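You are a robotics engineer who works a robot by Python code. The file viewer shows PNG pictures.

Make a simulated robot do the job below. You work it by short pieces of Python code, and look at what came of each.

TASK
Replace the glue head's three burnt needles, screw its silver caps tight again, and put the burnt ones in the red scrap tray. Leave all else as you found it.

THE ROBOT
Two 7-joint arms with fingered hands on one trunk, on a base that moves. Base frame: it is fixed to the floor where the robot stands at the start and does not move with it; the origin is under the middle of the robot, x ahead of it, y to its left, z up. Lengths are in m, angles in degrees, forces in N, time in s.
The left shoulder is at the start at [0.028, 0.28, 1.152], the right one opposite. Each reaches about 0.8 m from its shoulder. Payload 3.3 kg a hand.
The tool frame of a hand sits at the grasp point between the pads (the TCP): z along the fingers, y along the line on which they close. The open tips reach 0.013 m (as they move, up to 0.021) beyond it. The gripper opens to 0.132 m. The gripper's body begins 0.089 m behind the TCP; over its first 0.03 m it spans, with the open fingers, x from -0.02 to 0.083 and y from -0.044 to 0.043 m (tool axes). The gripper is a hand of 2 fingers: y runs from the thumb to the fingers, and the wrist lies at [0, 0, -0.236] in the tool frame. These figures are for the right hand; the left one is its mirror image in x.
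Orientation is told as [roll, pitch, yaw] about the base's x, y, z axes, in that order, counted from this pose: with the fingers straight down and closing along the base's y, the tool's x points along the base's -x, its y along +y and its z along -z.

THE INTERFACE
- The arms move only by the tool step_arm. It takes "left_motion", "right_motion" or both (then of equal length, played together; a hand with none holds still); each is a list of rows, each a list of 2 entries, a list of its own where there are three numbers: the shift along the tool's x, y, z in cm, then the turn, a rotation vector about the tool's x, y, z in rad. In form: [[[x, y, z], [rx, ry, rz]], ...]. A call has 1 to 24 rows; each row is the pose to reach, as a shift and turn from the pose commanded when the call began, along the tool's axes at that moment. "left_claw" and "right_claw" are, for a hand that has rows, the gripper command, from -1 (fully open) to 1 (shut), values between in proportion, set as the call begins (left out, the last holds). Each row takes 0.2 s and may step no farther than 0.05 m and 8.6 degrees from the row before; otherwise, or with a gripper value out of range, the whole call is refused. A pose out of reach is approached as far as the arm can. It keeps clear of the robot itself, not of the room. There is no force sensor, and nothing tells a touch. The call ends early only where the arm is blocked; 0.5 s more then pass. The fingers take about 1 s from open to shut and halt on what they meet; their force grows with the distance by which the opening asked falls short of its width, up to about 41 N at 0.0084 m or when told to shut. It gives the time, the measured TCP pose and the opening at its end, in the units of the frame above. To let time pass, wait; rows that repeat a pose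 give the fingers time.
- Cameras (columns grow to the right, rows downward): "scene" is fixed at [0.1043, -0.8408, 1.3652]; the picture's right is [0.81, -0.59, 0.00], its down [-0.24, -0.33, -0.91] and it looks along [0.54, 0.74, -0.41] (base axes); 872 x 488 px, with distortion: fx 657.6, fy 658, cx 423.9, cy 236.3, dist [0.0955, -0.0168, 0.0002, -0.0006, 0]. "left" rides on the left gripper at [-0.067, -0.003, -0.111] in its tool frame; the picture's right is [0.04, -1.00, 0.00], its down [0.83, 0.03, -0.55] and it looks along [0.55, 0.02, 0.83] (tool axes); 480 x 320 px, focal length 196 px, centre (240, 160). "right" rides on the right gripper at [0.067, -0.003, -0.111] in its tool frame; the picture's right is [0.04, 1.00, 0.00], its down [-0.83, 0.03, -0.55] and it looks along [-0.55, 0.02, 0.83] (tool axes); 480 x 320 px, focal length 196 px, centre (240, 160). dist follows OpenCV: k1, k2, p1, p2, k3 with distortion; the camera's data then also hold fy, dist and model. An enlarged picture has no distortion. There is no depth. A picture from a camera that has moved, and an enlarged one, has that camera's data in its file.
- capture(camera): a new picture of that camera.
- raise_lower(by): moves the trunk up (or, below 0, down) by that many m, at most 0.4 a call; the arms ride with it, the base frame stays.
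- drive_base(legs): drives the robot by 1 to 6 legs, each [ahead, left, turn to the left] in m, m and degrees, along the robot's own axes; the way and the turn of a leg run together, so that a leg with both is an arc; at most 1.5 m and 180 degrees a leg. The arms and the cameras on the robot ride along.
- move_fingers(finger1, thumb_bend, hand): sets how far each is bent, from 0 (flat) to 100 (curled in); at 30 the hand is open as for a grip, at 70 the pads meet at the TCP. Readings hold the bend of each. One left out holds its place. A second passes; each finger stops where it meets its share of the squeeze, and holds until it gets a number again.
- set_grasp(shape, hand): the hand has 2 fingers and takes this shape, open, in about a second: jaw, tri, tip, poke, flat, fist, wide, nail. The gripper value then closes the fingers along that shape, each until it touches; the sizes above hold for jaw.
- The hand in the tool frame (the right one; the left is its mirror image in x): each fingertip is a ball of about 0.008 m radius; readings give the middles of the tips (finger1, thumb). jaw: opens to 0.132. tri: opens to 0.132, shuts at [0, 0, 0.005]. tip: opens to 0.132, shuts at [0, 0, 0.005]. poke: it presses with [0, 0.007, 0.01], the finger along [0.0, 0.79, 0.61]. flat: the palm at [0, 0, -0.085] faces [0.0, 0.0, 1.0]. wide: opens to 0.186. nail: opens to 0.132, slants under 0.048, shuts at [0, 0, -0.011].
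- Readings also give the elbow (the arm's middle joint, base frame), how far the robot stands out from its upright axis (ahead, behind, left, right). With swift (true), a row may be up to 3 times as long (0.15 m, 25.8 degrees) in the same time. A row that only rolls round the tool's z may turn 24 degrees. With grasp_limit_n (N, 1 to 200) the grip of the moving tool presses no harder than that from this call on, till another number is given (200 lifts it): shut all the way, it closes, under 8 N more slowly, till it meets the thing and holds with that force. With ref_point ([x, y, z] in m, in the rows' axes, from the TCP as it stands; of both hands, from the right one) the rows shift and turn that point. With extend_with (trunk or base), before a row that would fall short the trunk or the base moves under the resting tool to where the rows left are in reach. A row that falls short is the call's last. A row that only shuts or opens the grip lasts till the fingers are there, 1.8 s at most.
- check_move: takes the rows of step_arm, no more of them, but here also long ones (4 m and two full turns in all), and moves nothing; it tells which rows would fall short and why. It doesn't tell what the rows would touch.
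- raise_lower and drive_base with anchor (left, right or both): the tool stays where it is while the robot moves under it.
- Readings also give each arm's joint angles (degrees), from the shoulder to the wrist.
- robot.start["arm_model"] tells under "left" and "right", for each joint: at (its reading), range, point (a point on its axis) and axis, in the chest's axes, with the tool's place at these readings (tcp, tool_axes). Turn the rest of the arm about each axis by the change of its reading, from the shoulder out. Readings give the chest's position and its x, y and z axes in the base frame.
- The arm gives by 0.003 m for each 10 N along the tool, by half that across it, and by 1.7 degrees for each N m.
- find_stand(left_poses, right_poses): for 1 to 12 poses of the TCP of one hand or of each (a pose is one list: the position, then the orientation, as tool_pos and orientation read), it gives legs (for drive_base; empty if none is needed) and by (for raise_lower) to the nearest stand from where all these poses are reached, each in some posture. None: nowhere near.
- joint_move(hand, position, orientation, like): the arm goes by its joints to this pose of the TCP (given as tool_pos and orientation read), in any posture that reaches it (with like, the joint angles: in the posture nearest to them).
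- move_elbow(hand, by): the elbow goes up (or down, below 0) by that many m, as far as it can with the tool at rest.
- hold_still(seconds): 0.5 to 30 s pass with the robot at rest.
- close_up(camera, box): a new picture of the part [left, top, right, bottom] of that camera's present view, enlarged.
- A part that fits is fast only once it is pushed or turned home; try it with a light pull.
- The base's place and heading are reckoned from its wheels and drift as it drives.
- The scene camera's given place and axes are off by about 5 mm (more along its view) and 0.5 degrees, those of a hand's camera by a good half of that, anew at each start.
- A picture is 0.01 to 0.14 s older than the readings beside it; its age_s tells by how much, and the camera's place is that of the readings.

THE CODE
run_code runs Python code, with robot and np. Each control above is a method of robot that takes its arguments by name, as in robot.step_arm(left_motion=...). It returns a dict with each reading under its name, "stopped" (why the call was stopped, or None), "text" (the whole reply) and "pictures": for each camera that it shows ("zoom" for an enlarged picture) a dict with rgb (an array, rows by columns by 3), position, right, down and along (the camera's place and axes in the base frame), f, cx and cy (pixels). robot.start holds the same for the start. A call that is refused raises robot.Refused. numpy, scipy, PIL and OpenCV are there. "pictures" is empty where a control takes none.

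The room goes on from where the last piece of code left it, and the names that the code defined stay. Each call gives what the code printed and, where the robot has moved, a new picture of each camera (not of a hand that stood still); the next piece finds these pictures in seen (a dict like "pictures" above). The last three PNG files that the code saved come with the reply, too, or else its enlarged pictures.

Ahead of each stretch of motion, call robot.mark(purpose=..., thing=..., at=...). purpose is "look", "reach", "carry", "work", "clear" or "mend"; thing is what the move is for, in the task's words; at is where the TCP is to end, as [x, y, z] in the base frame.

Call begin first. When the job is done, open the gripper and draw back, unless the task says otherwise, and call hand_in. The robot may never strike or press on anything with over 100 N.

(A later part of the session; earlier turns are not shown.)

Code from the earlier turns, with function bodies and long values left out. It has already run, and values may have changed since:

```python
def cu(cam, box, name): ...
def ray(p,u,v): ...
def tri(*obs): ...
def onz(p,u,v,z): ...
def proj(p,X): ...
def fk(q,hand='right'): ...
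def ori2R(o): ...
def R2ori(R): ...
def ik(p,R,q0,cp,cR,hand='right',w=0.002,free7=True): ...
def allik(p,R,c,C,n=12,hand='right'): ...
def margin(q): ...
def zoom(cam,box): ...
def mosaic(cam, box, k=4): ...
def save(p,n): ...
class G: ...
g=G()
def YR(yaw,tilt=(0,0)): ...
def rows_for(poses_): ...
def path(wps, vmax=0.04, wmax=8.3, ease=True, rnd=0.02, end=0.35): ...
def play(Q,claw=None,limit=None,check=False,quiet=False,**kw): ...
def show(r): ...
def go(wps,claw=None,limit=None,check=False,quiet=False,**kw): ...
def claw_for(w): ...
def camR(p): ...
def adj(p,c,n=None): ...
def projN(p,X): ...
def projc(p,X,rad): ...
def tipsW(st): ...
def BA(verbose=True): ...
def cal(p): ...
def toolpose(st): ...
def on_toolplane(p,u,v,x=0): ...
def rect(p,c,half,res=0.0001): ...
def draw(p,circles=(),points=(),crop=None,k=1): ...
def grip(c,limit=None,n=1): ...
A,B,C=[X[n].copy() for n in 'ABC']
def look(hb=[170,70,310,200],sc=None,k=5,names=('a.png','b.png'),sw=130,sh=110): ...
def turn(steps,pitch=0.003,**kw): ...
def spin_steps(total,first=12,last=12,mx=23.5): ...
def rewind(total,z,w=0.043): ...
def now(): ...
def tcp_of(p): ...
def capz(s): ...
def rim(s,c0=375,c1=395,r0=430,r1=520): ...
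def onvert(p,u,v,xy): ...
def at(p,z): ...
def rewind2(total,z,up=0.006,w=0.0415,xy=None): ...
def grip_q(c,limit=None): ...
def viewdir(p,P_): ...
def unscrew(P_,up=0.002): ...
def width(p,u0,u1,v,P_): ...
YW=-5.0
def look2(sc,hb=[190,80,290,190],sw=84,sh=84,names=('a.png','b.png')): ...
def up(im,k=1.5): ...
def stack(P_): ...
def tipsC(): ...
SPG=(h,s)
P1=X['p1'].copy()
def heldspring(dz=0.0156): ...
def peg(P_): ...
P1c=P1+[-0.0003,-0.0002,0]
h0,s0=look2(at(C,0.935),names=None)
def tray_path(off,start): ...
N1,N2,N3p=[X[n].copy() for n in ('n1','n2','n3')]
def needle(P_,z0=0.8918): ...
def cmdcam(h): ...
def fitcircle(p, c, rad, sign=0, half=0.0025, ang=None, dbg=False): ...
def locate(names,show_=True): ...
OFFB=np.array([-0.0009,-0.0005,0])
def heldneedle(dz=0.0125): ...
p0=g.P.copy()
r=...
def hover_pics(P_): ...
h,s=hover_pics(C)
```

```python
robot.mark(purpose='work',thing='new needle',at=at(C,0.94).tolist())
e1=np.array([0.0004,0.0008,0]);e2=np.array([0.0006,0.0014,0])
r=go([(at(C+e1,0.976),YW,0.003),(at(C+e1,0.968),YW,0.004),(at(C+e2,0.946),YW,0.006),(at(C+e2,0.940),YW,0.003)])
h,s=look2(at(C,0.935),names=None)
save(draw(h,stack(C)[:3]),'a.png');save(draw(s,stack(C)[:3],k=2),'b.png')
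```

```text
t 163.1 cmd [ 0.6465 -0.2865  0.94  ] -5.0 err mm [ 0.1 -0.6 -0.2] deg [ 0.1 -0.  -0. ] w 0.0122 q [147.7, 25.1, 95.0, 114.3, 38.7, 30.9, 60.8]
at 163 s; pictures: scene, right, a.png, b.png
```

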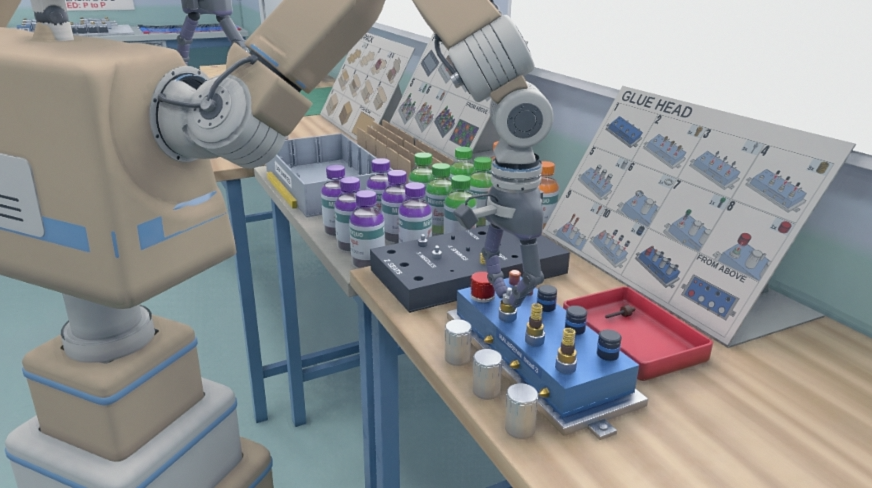

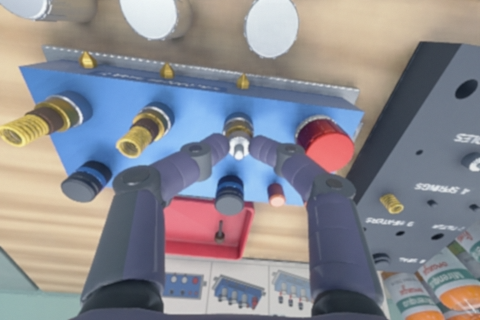

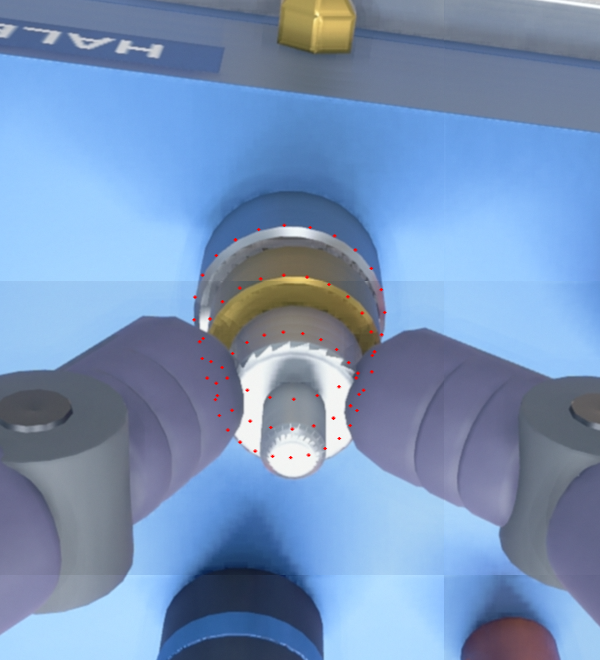

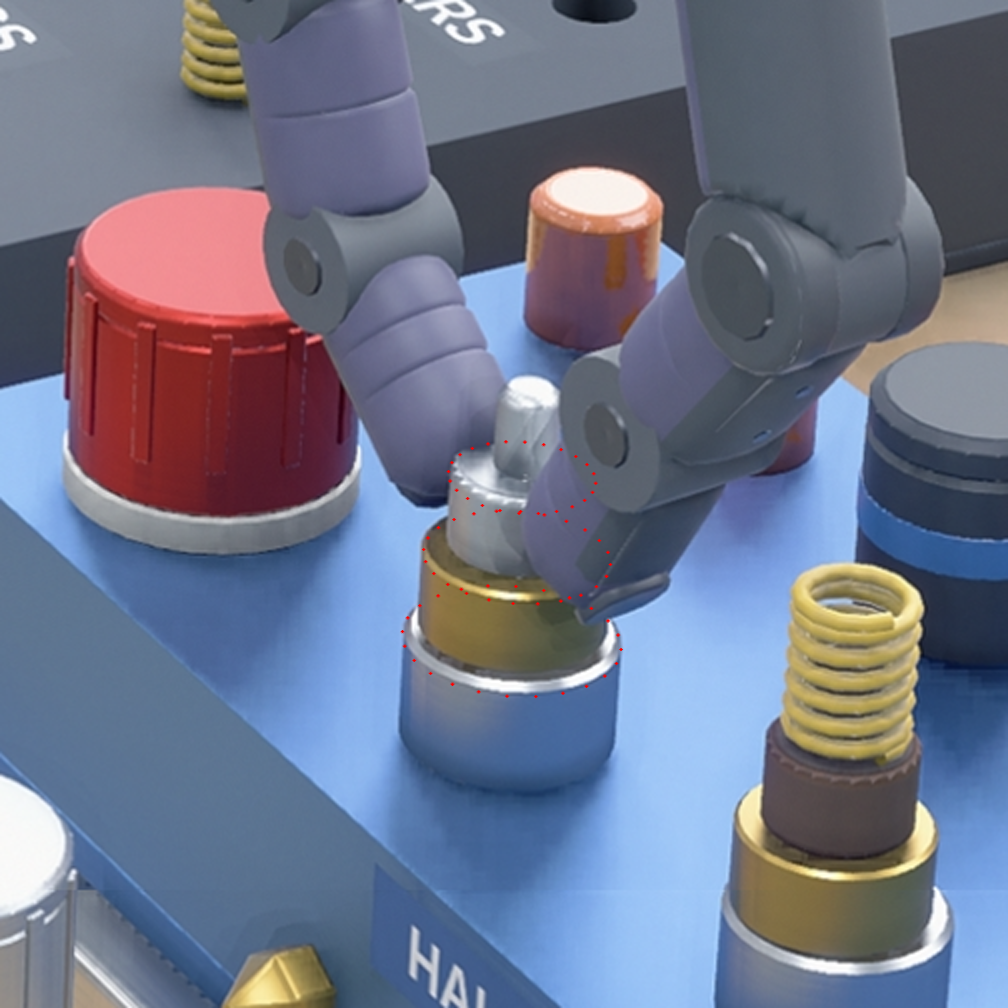

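```python
go([(at(C+[0.0003,0.001,0],0.9385),YW)])
robot.mark(purpose='clear',thing='new needle',at=at(C,0.97).tolist())
grip(claw_for(0.028))
h,s=look2(at(C,0.935),names=None)
save(np.hstack([up(s0['rgb'][150:420,170:360],3),up(s['rgb'][150:420,170:360],3)]),'a.png');save(h,'b.png')
```

```text
t 163.6 cmd [ 0.6462 -0.2869  0.9385] -5.0 err mm [ 0.4 -0.6  0.8] deg [ 0.1 -0.1  0.1] w 0.0122 q [147.6, 25.3, 95.0, 114.2, 38.7, 30.7, 60.7]
t 164.6 cmd [ 0.6462 -0.2869  0.9385] -5.0 err mm [ 0.4 -0.6  0.3] deg [ 0.1 -0.1  0. ] w 0.0281 q [147.6, 25.4, 95.0, 114.3, 38.7, 30.6, 60.6]
at 165 s; pictures: scene, right, a.png, b.png
```

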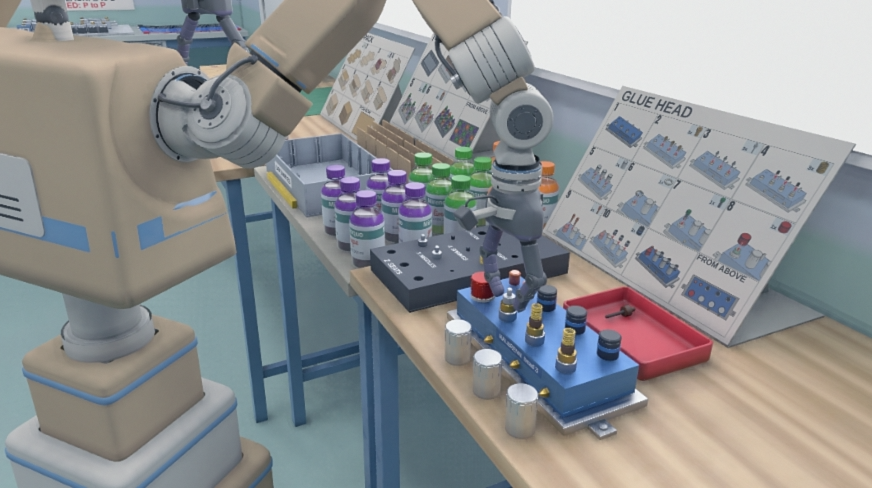

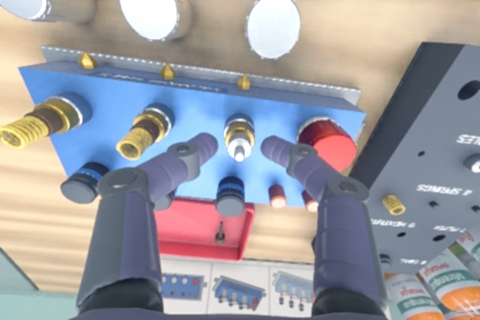

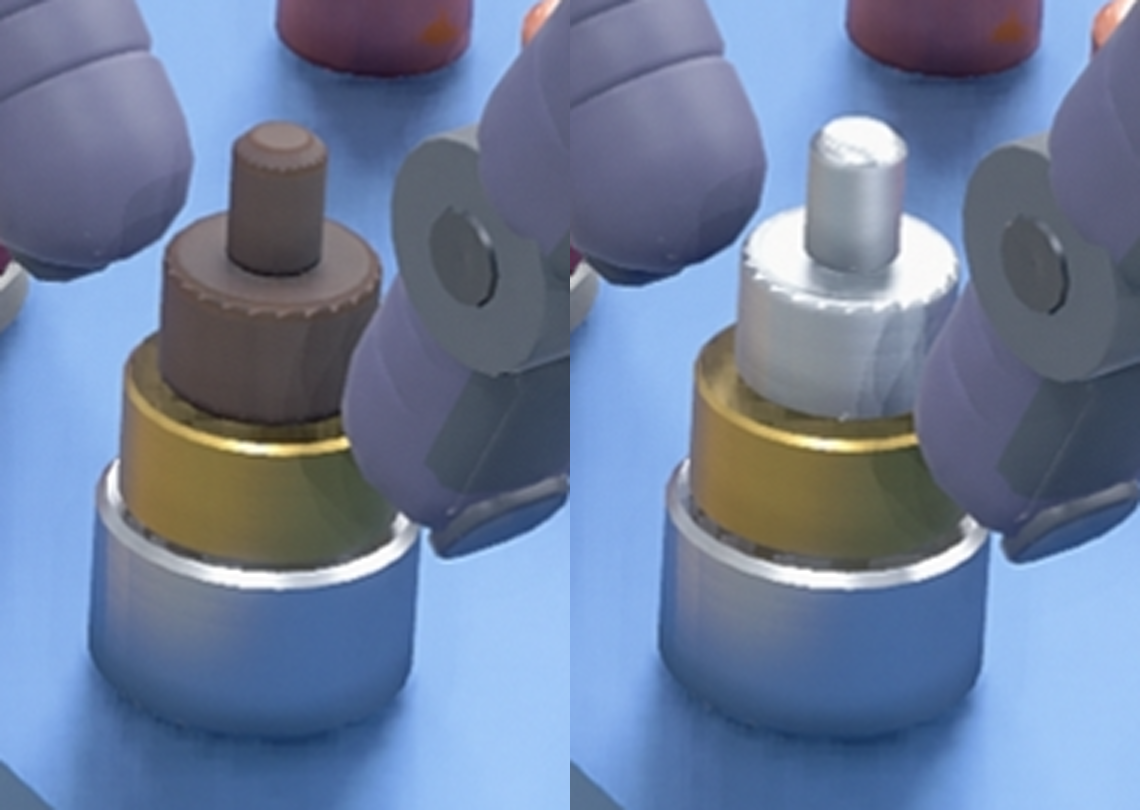

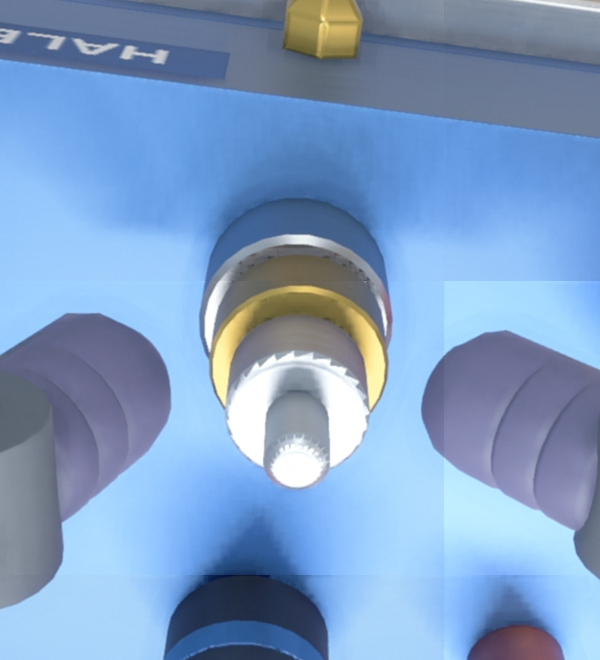

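```python
def to_peg_grip(S_):
    robot.mark(purpose='reach',thing='spring',at=at(P1c,0.908).tolist())
    p0=g.P.copy()
    return go([(at(p0,0.962),YW,0.014),(at(0.9*p0+0.1*P1c,0.98),YW,0.03),(at(0.15*p0+0.85*P1c,0.965),YW,0.045),(at(P1c,0.935),YW,0.025),(at(P1c,0.908),YW,0.01)])
r=to_peg_grip(C)
h,s=look2(at(P1,0.905),names=None)
def springm(P_,z0): return [(at(P_,z0),0.0064),(at(P_,z0+0.0175),0.0064)]
save(draw(h,springm(g.P,0.8918),tipsC()),'a.png');save(draw(s,springm(g.P,0.8918),tipsC(),k=2),'b.png')
```

```text
t 167.3 cmd [ 0.7429 -0.1292  0.908 ] -5.0 err mm [ 1.5 -0.1 -1.2] deg [ 0.1 -0.  -0. ] w 0.0281 q [135.8, 8.9, 122.5, 112.8, 38.2, 26.0, 91.7]
at 167 s; pictures: scene, right, a.png, b.png
```

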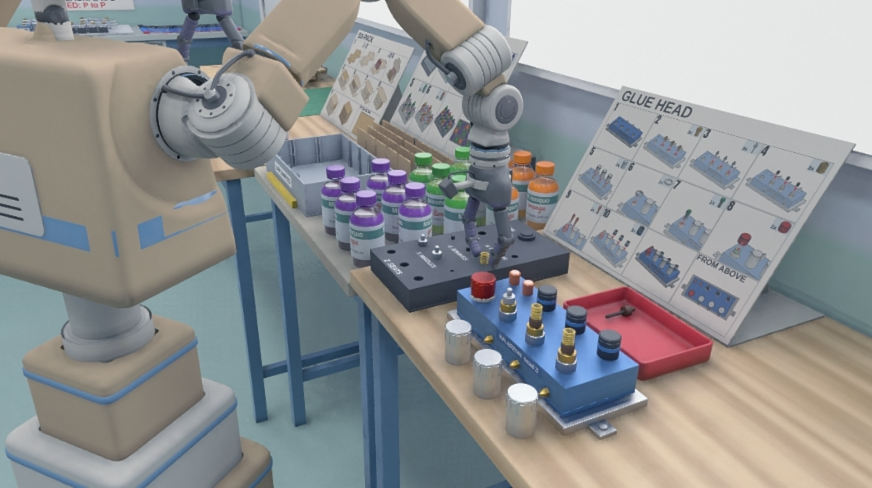

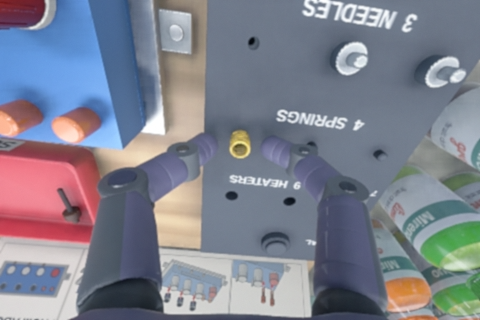

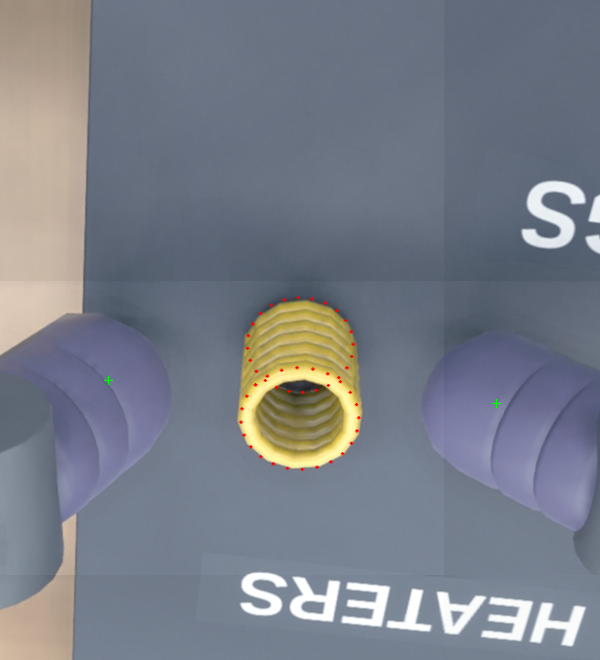

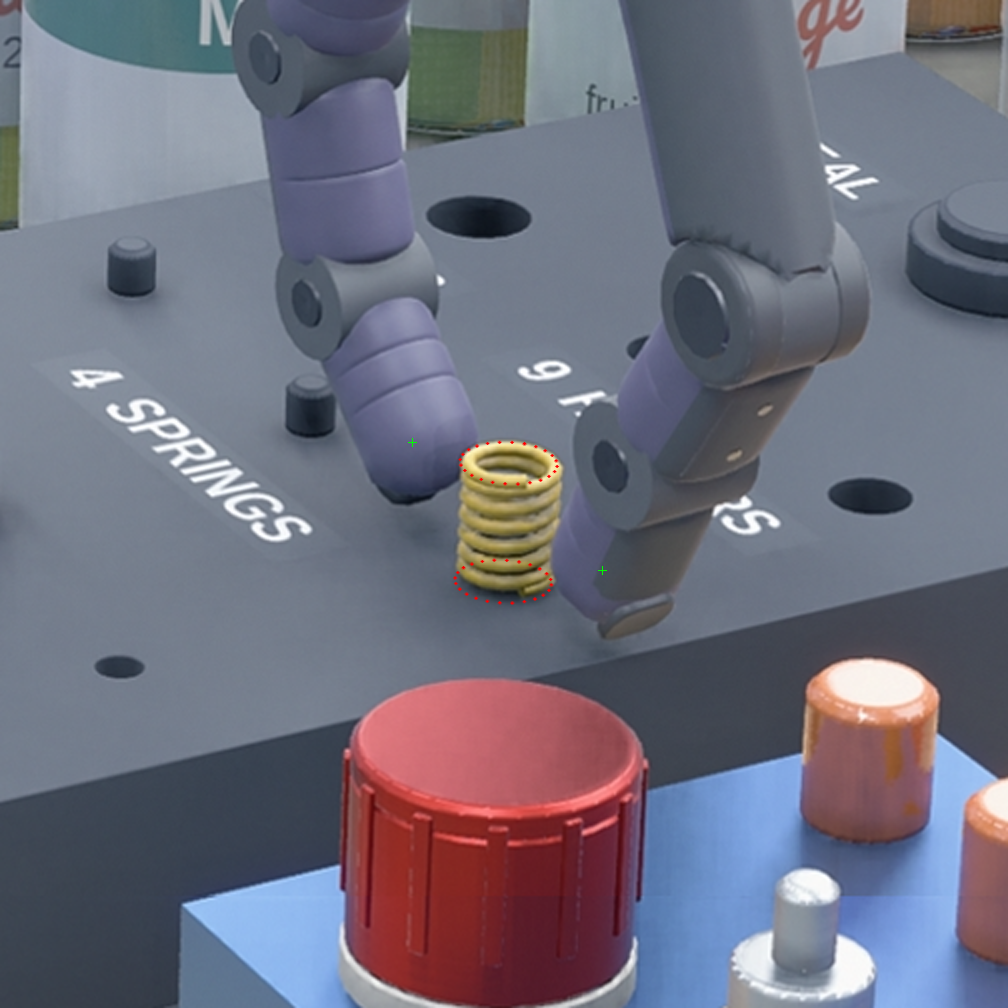

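```python
def spring_back(S_,off):
    grip(1.0,limit=6)
    robot.mark(purpose='carry',thing='spring',at=at(S_,0.953).tolist())
    p0=g.P.copy();T=S_+off
    r=go([(at(p0,0.92),YW,0.007),(at(p0,0.945),YW,0.022),(at(0.7*p0+0.3*T,0.985),YW,0.04),(at(0.06*p0+0.94*T,0.988),YW,0.04),(at(T,0.979),YW,0.014),(at(T,0.967),YW,0.01)])
    h,s=look2(at(S_,0.95),hb=[212,100,268,170],sw=60,sh=70,names=None)
    m=[(at(S_,0.9372),0.008),(at(S_,0.9468),0.0025)]+heldspring()
    save(draw(h,m,k=2),'a.png');save(draw(s,m,k=2),'b.png');return h,s
h,s=spring_back(C,np.array([0.0003,0.0009,0]))
```

```text
t 168.6 cmd [ 0.7429 -0.1292  0.908 ] -5.0 err mm [ 1.6  0.1 -1. ] deg [ 0.1 -0.1  0. ] w 0.0095 q [135.9, 8.9, 122.5, 112.8, 38.2, 26.0, 91.7]
t 171.1 cmd [ 0.6462 -0.287   0.967 ] -5.0 err mm [-0.7 -0.6  0.9] deg [ 0.1 -0.1  0.1] w 0.0095 q [151.3, 22.0, 92.8, 113.4, 38.4, 36.1, 61.0]
at 171 s; pictures: scene, right, a.png, b.png
```

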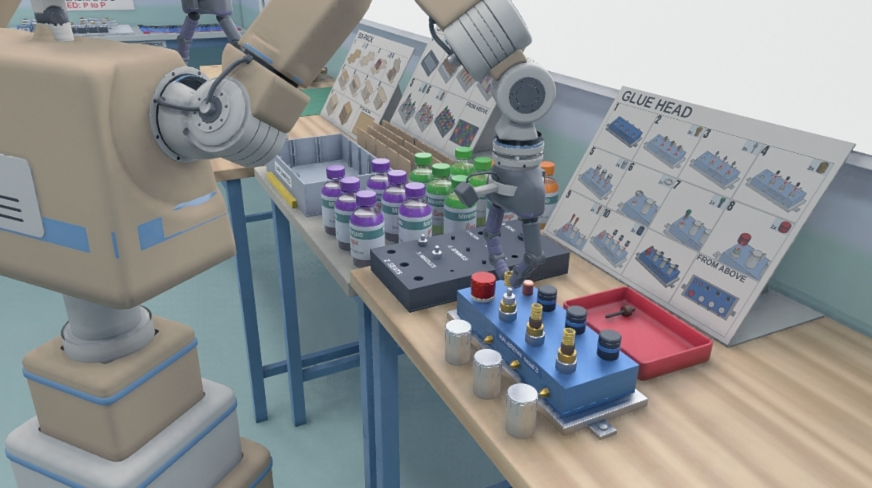

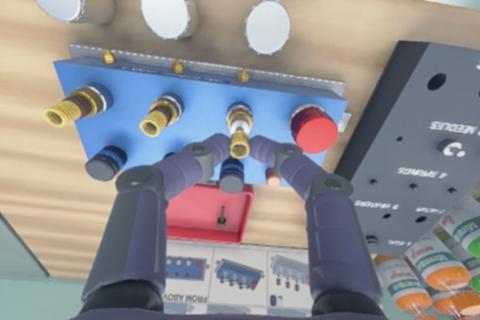

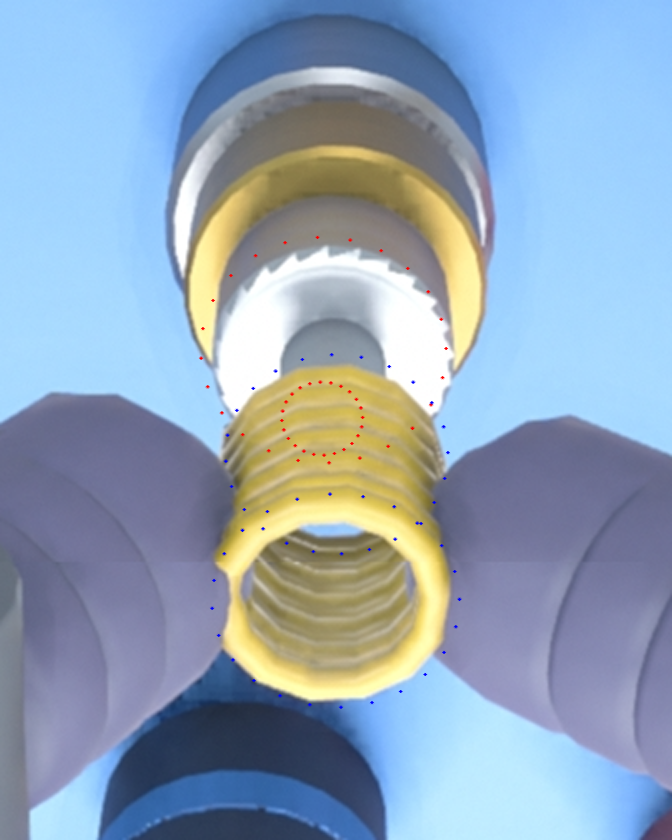

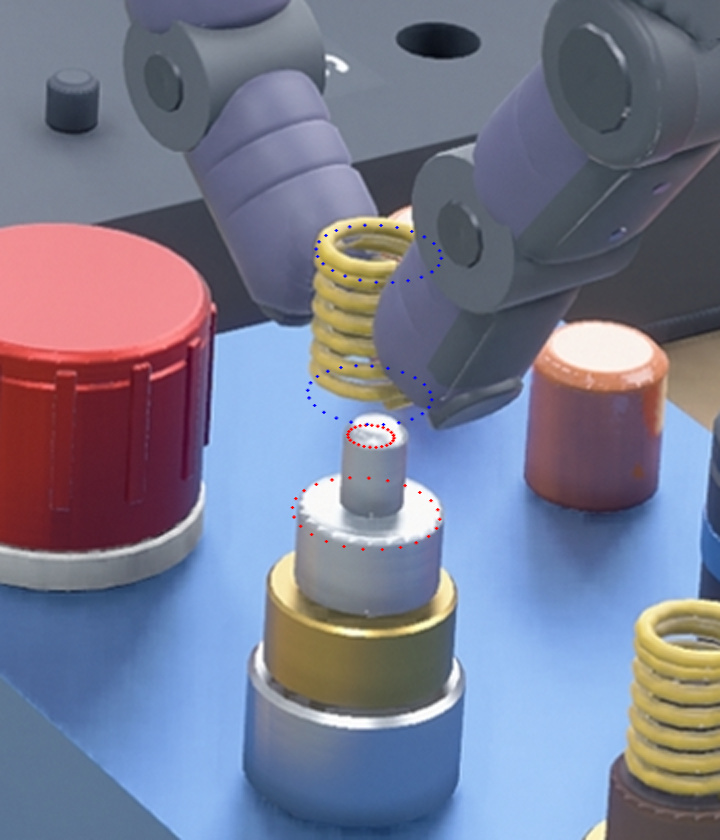

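```python
T=g.P+[0.001,-0.0001,0]
r=go([(at(T,0.964),YW,0.003),(at(T,0.9528),YW,0.005)])
h,s=look2(at(C,0.945),names=None)
save(np.hstack([up(SPG[1]['rgb'][150:450,160:360],3),up(s['rgb'][150:450,160:360],3)]),'a.png');save(h,'b.png')
```

```text
t 172.3 cmd [ 0.6472 -0.2871  0.9528] -5.0 err mm [ 0.2 -0.1  0.4] deg [ 0.1 -0.1  0. ] w 0.0095 q [149.8, 23.8, 94.2, 113.7, 38.0, 33.5, 60.8]
at 172 s; pictures: scene, right, a.png, b.png
```

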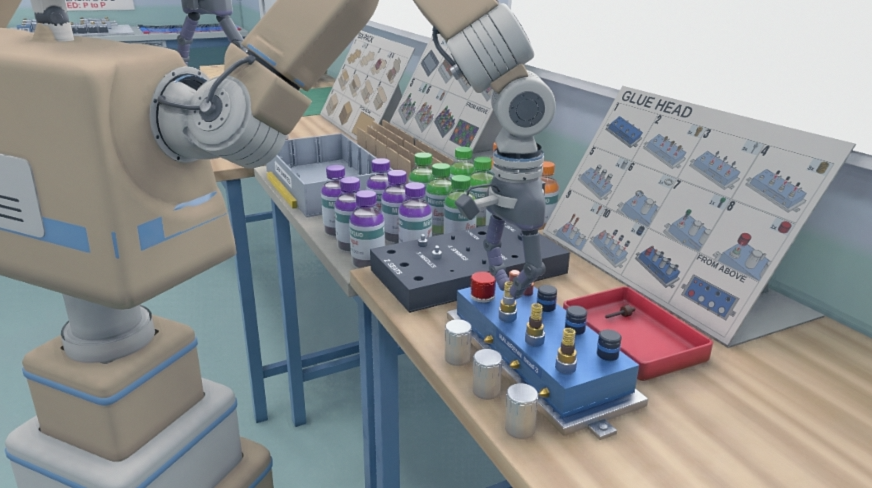

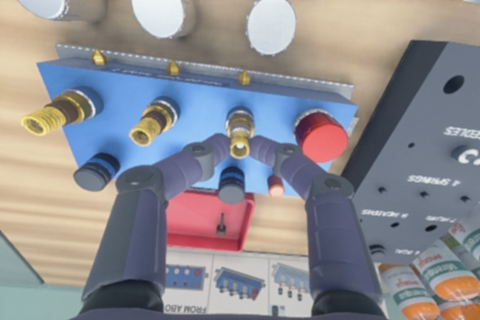

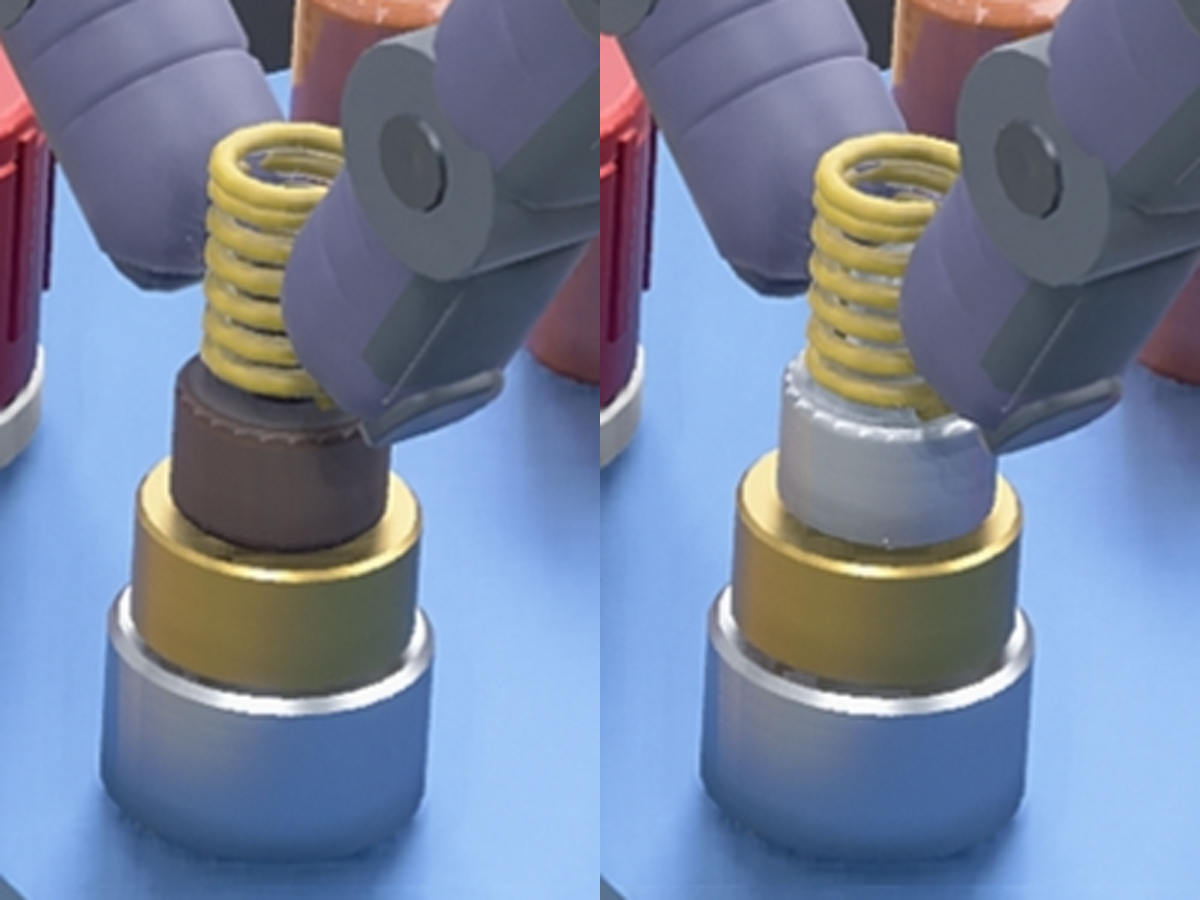

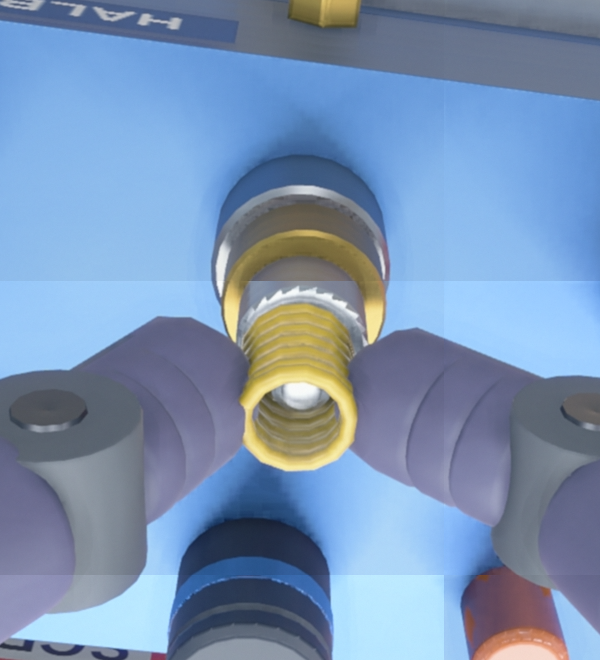

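```python
def next_spring(S_,off):
    robot.mark(purpose='clear',thing='spring',at=at(g.P,0.98).tolist())
    grip(claw_for(0.028))
    robot.mark(purpose='reach',thing='spring',at=at(S_,0.954).tolist())
    p0=g.P.copy();T=S_+off
    r=go([(at(p0,0.976),YW,0.013),(at(0.8*p0+0.2*T,0.986),YW,0.022),(at(0.15*p0+0.85*T,0.986),YW,0.025),(at(T,0.977),YW,0.014),(at(T,0.954),YW,0.009)])
    h,s=look2(at(S_,0.945),sw=110,sh=100,names=None)
    save(draw(h,stack(T),tipsC()),'a.png');save(draw(s,stack(S_),tipsC(),k=2),'b.png');return h,s
h,s=next_spring(B,np.array([0.0005,0.0006,0]))
```

```text
t 173.3 cmd [ 0.6472 -0.2871  0.9528] -5.0 err mm [0.2 0.1 0.5] deg [ 0.1 -0.1  0. ] w 0.0276 q [149.8, 23.8, 94.2, 113.8, 38.0, 33.4, 60.8]
t 175.4 cmd [ 0.6358 -0.3482  0.954 ] -5.0 err mm [-0.3 -0.4 -0.2] deg [ 0.1 -0.1  0.1] w 0.0276 q [153.7, 33.1, 87.9, 102.6, 39.2, 37.9, 57.6]
at 175 s; pictures: scene, right, a.png, b.png
```

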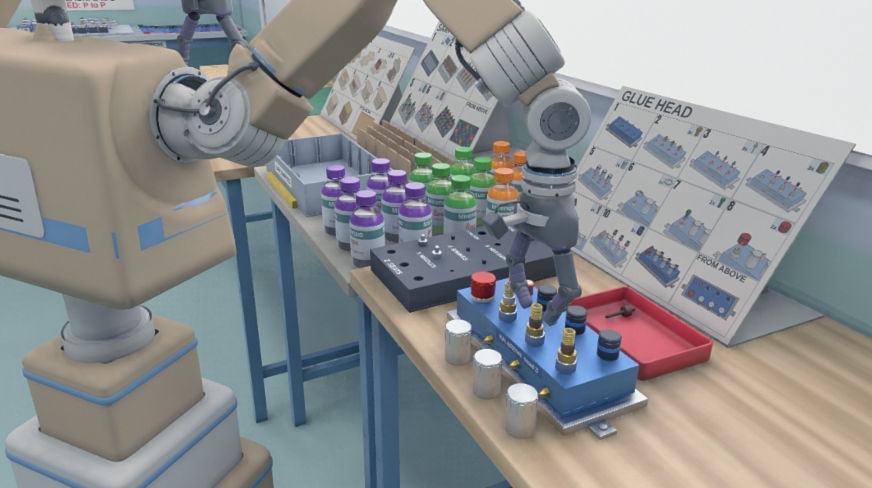

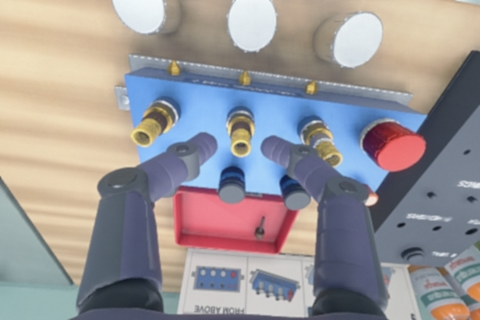

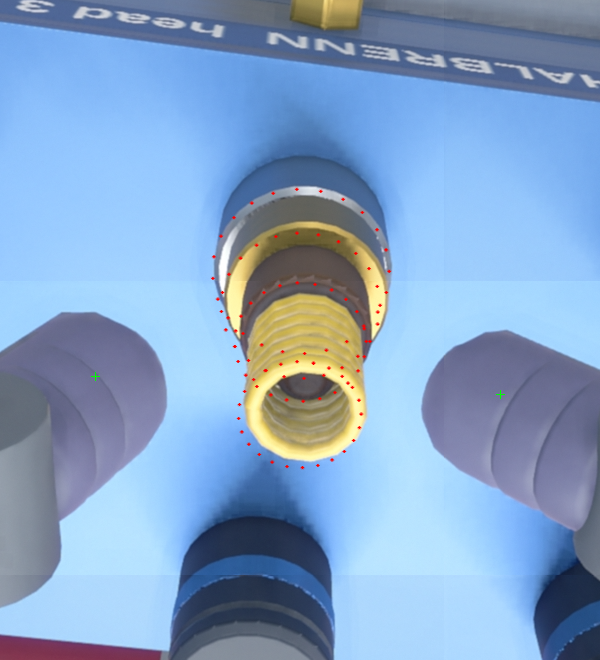

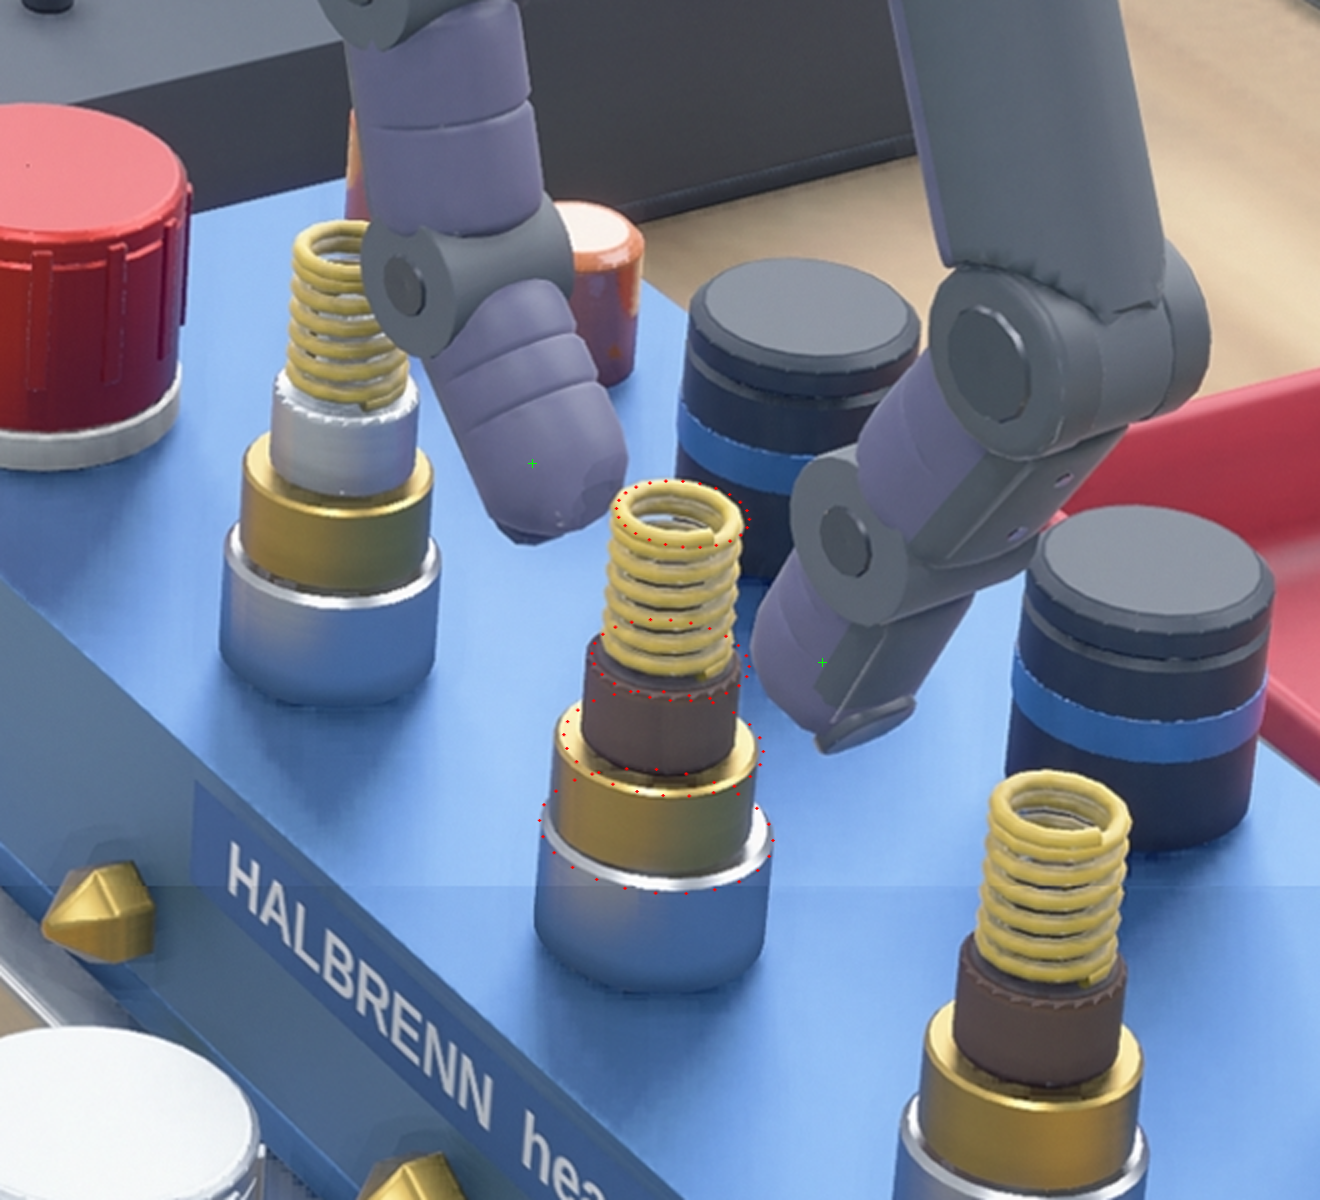

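```python
def pinch(d,limit):
    T=g.P+np.array(d)
    play(np.array([np.r_[T,g.yaw]]),claw=claw_for(0.024),limit=limit,quiet=True) if False else None
    return play(np.array([np.r_[T,g.yaw]]*6),claw=1.0,limit=limit)
def spring_to_peg(S_):
    robot.mark(purpose='carry',thing='spring',at=at(P1c,0.907).tolist())
    p0=g.P.copy()
    r=go([(at(p0,0.968),YW,0.007),(at(p0,0.983),YW,0.015),(at(0.85*p0+0.15*P1c,0.992),YW,0.035),(at(0.2*p0+0.8*P1c,0.975),YW,0.045),(at(P1c,0.942),YW,0.03),(at(P1c,0.918),YW,0.012)])
    h,s=look2(at(P1,0.905),hb=[212,100,268,170],sw=60,sh=60,names=None)
    save(draw(h,peg(P1)+heldspring(),k=2),'a.png');save(draw(s,peg(P1)+heldspring(),k=2),'b.png');return h,s
r=pinch([-0.0009,0.0007,0],6)
if 0.007<r['right_width']<0.0135 and abs(r['right_fingertips'][0][1])>0.0095:
    h,s=spring_to_peg(B)
else: print(r['right_fingertips'])
```

```text
t 176.7 cmd [ 0.6349 -0.3475  0.954 ] -5.0 err mm [ 0.5 -0.7  0.6] deg [ 0.1 -0.1  0. ] w 0.0098 q [153.6, 33.0, 87.8, 103.0, 39.2, 37.6, 57.4]
t 179.6 cmd [ 0.7429 -0.1292  0.918 ] -5.0 err mm [ 0.2 -0.4  0.2] deg [ 0.1 -0.  -0. ] w 0.0102 q [138.1, 8.3, 122.0, 113.1, 37.5, 28.0, 91.3]
at 180 s; pictures: scene, right, a.png, b.png
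```

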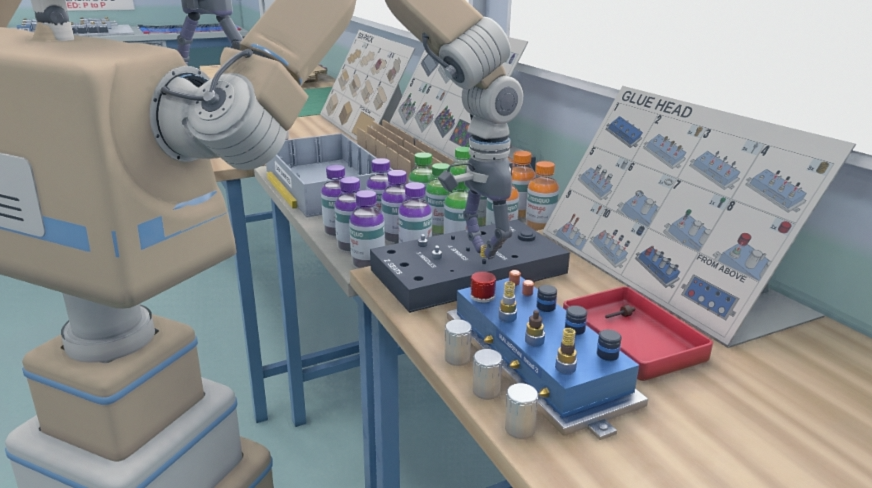

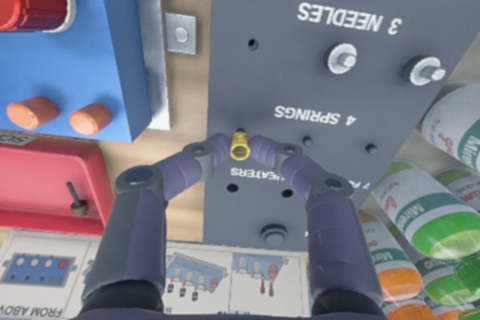

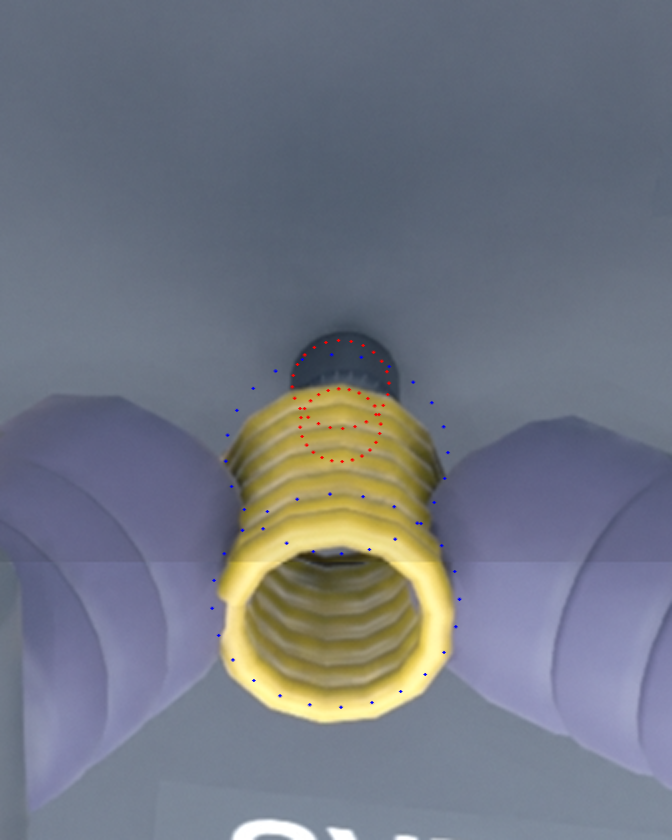

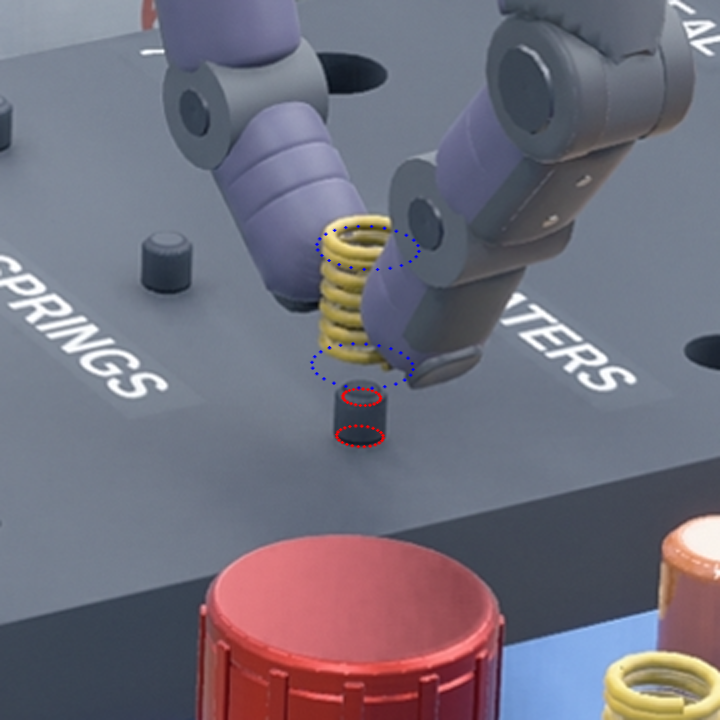

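```python
def peg_down_and_to_burnt(d,S_,off):
    T=g.P+np.array(d)
    r=go([(at(T,0.915),YW,0.003),(at(T,0.907),YW,0.005)])
    if r['stopped'] or r['right_tool_pos'][2]>0.9105: print('not down');return look2(at(P1,0.905))
    robot.mark(purpose='clear',thing='spring',at=at(T,0.94).tolist())
    grip(claw_for(0.027))
    robot.mark(purpose='reach',thing='burnt needle',at=at(S_,0.94).tolist())
    p0=g.P.copy();T=S_+off
    r=go([(at(p0,0.93),YW,0.015),(at(0.95*p0+0.05*T,0.96),YW,0.03),(at(0.6*p0+0.4*T,0.988),YW,0.045),(at(0.06*p0+0.94*T,0.986),YW,0.04),(at(T,0.972),YW,0.018),(at(T,0.94),YW,0.011)])
    h,s=look2(at(S_,0.935),names=None)
    save(draw(h,stack(T)[:3],tipsC()),'a.png');save(draw(s,stack(S_)[:3],tipsC(),k=2),'b.png');return h,s
OB=np.array([-0.0002,0.0012,0])
h,s=peg_down_and_to_burnt([-0.0006,0.0003,0],B,OB);B0=(h,s)
```

```text
t 180.7 cmd [ 0.7423 -0.1289  0.907 ] -5.0 err mm [ 0.1 -1.3 -0.3] deg [ 0.1 -0.  -0. ] w 0.0102 q [136.3, 9.0, 122.9, 113.4, 37.3, 25.8, 91.2]
t 181.7 cmd [ 0.7423 -0.1289  0.907 ] -5.0 err mm [ 1.4 -0.6 -0.5] deg [ 0.1 -0.1  0. ] w 0.0276 q [136.3, 9.0, 122.9, 113.3, 37.4, 25.9, 91.3]
t 184.6 cmd [ 0.6351 -0.3476  0.94  ] -5.0 err mm [-0.6  0.5  0.3] deg [ 0.1 -0.  -0. ] w 0.0282 q [152.5, 34.3, 89.3, 103.5, 38.4, 35.6, 57.0]
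at 185 s; pictures: scene, right, a.png, b.png
```

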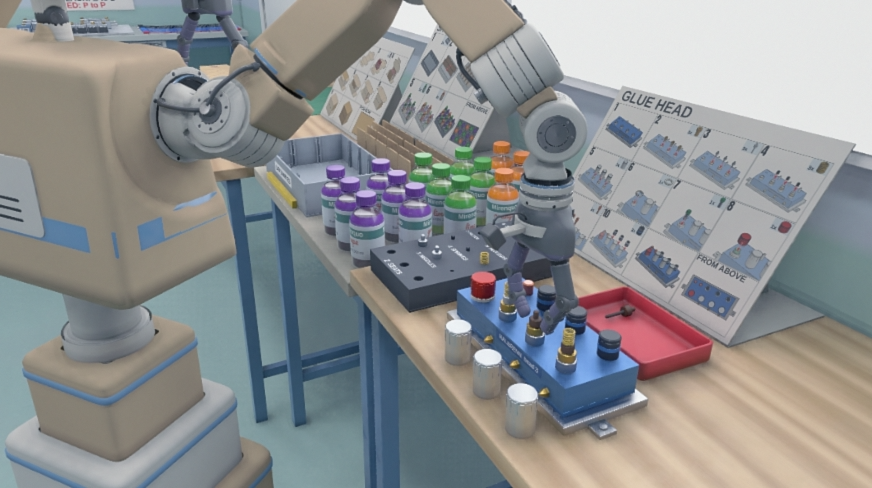

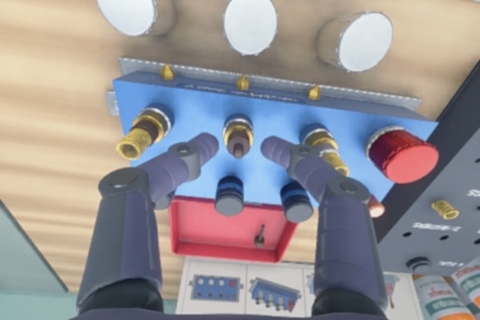

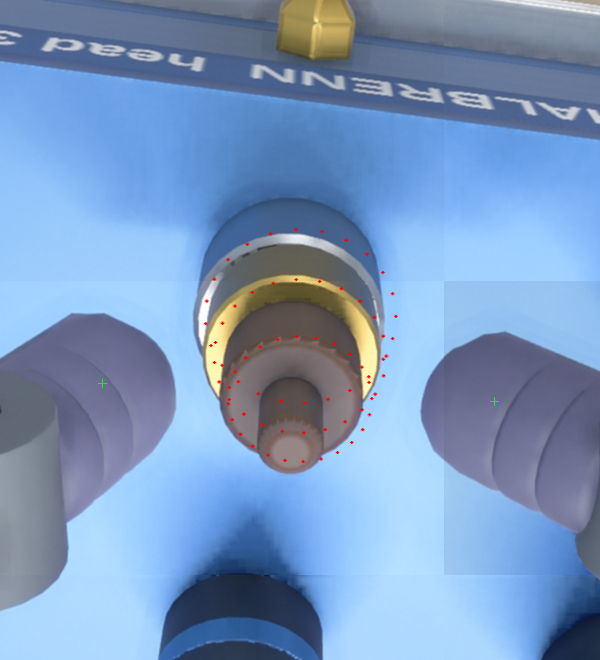

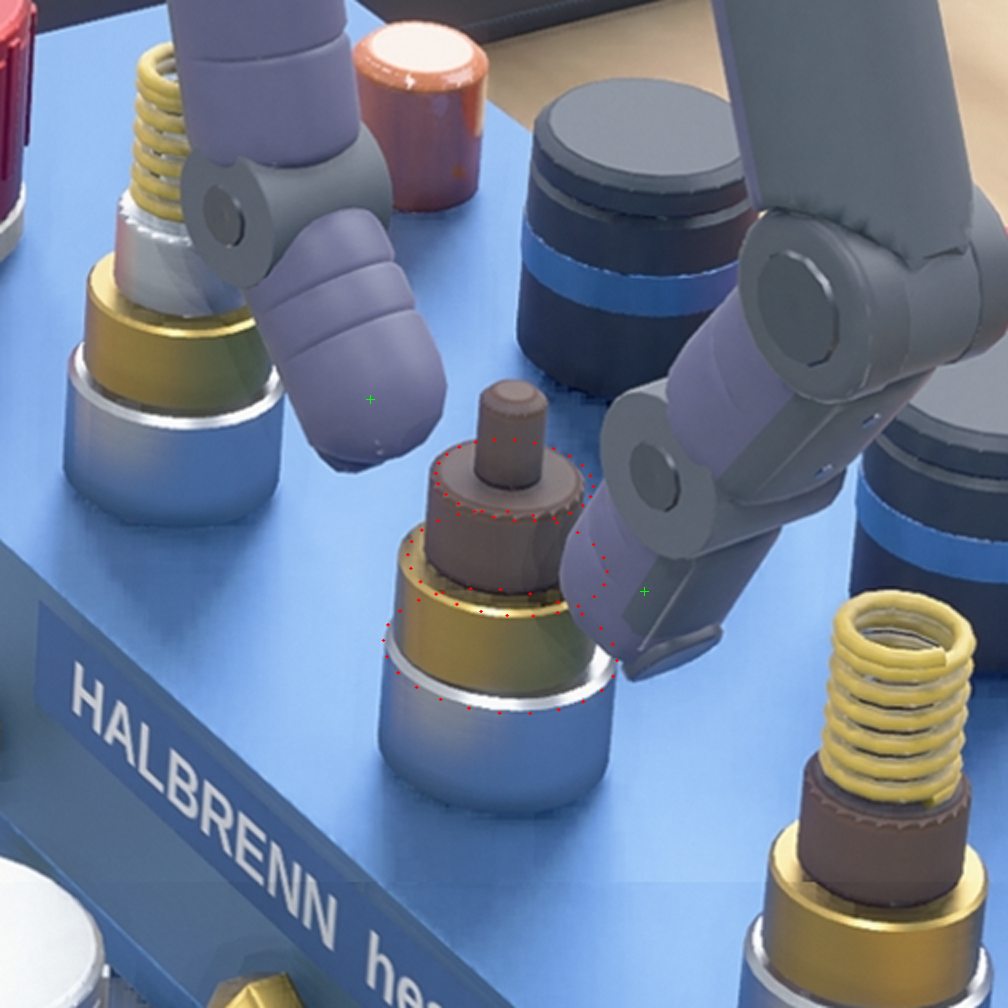

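```python
r=pinch([-0.0002,-0.0008,-0.0004],8)
robot.mark(purpose='carry',thing='burnt needle',at=[0.81,-0.36,0.895])
p0=g.P.copy()
r=go([(at(p0,0.96),YW,0.007),(at(p0,0.995),YW,0.013)],end=0.7)
h,s=look2(at(B,0.955),hb=[200,70,280,180],sh=100)
```

```text
t 186.8 cmd [ 0.6349 -0.3484  0.9396] -5.0 err mm [ 0.3 -0.8 -0.8] deg [ 0.1 -0.1  0. ] w 0.0128 q [152.5, 34.5, 89.3, 103.5, 38.3, 35.5, 57.0]
t 188.7 cmd [ 0.6349 -0.3484  0.995 ] -5.0 err mm [-1.3 -0.4 -1.5] deg [-0.  -0.1 -0. ] w 0.0128 q [157.1, 28.9, 84.7, 100.8, 40.9, 44.5, 59.1]
at 189 s; pictures: scene, right, a.png, b.png
```

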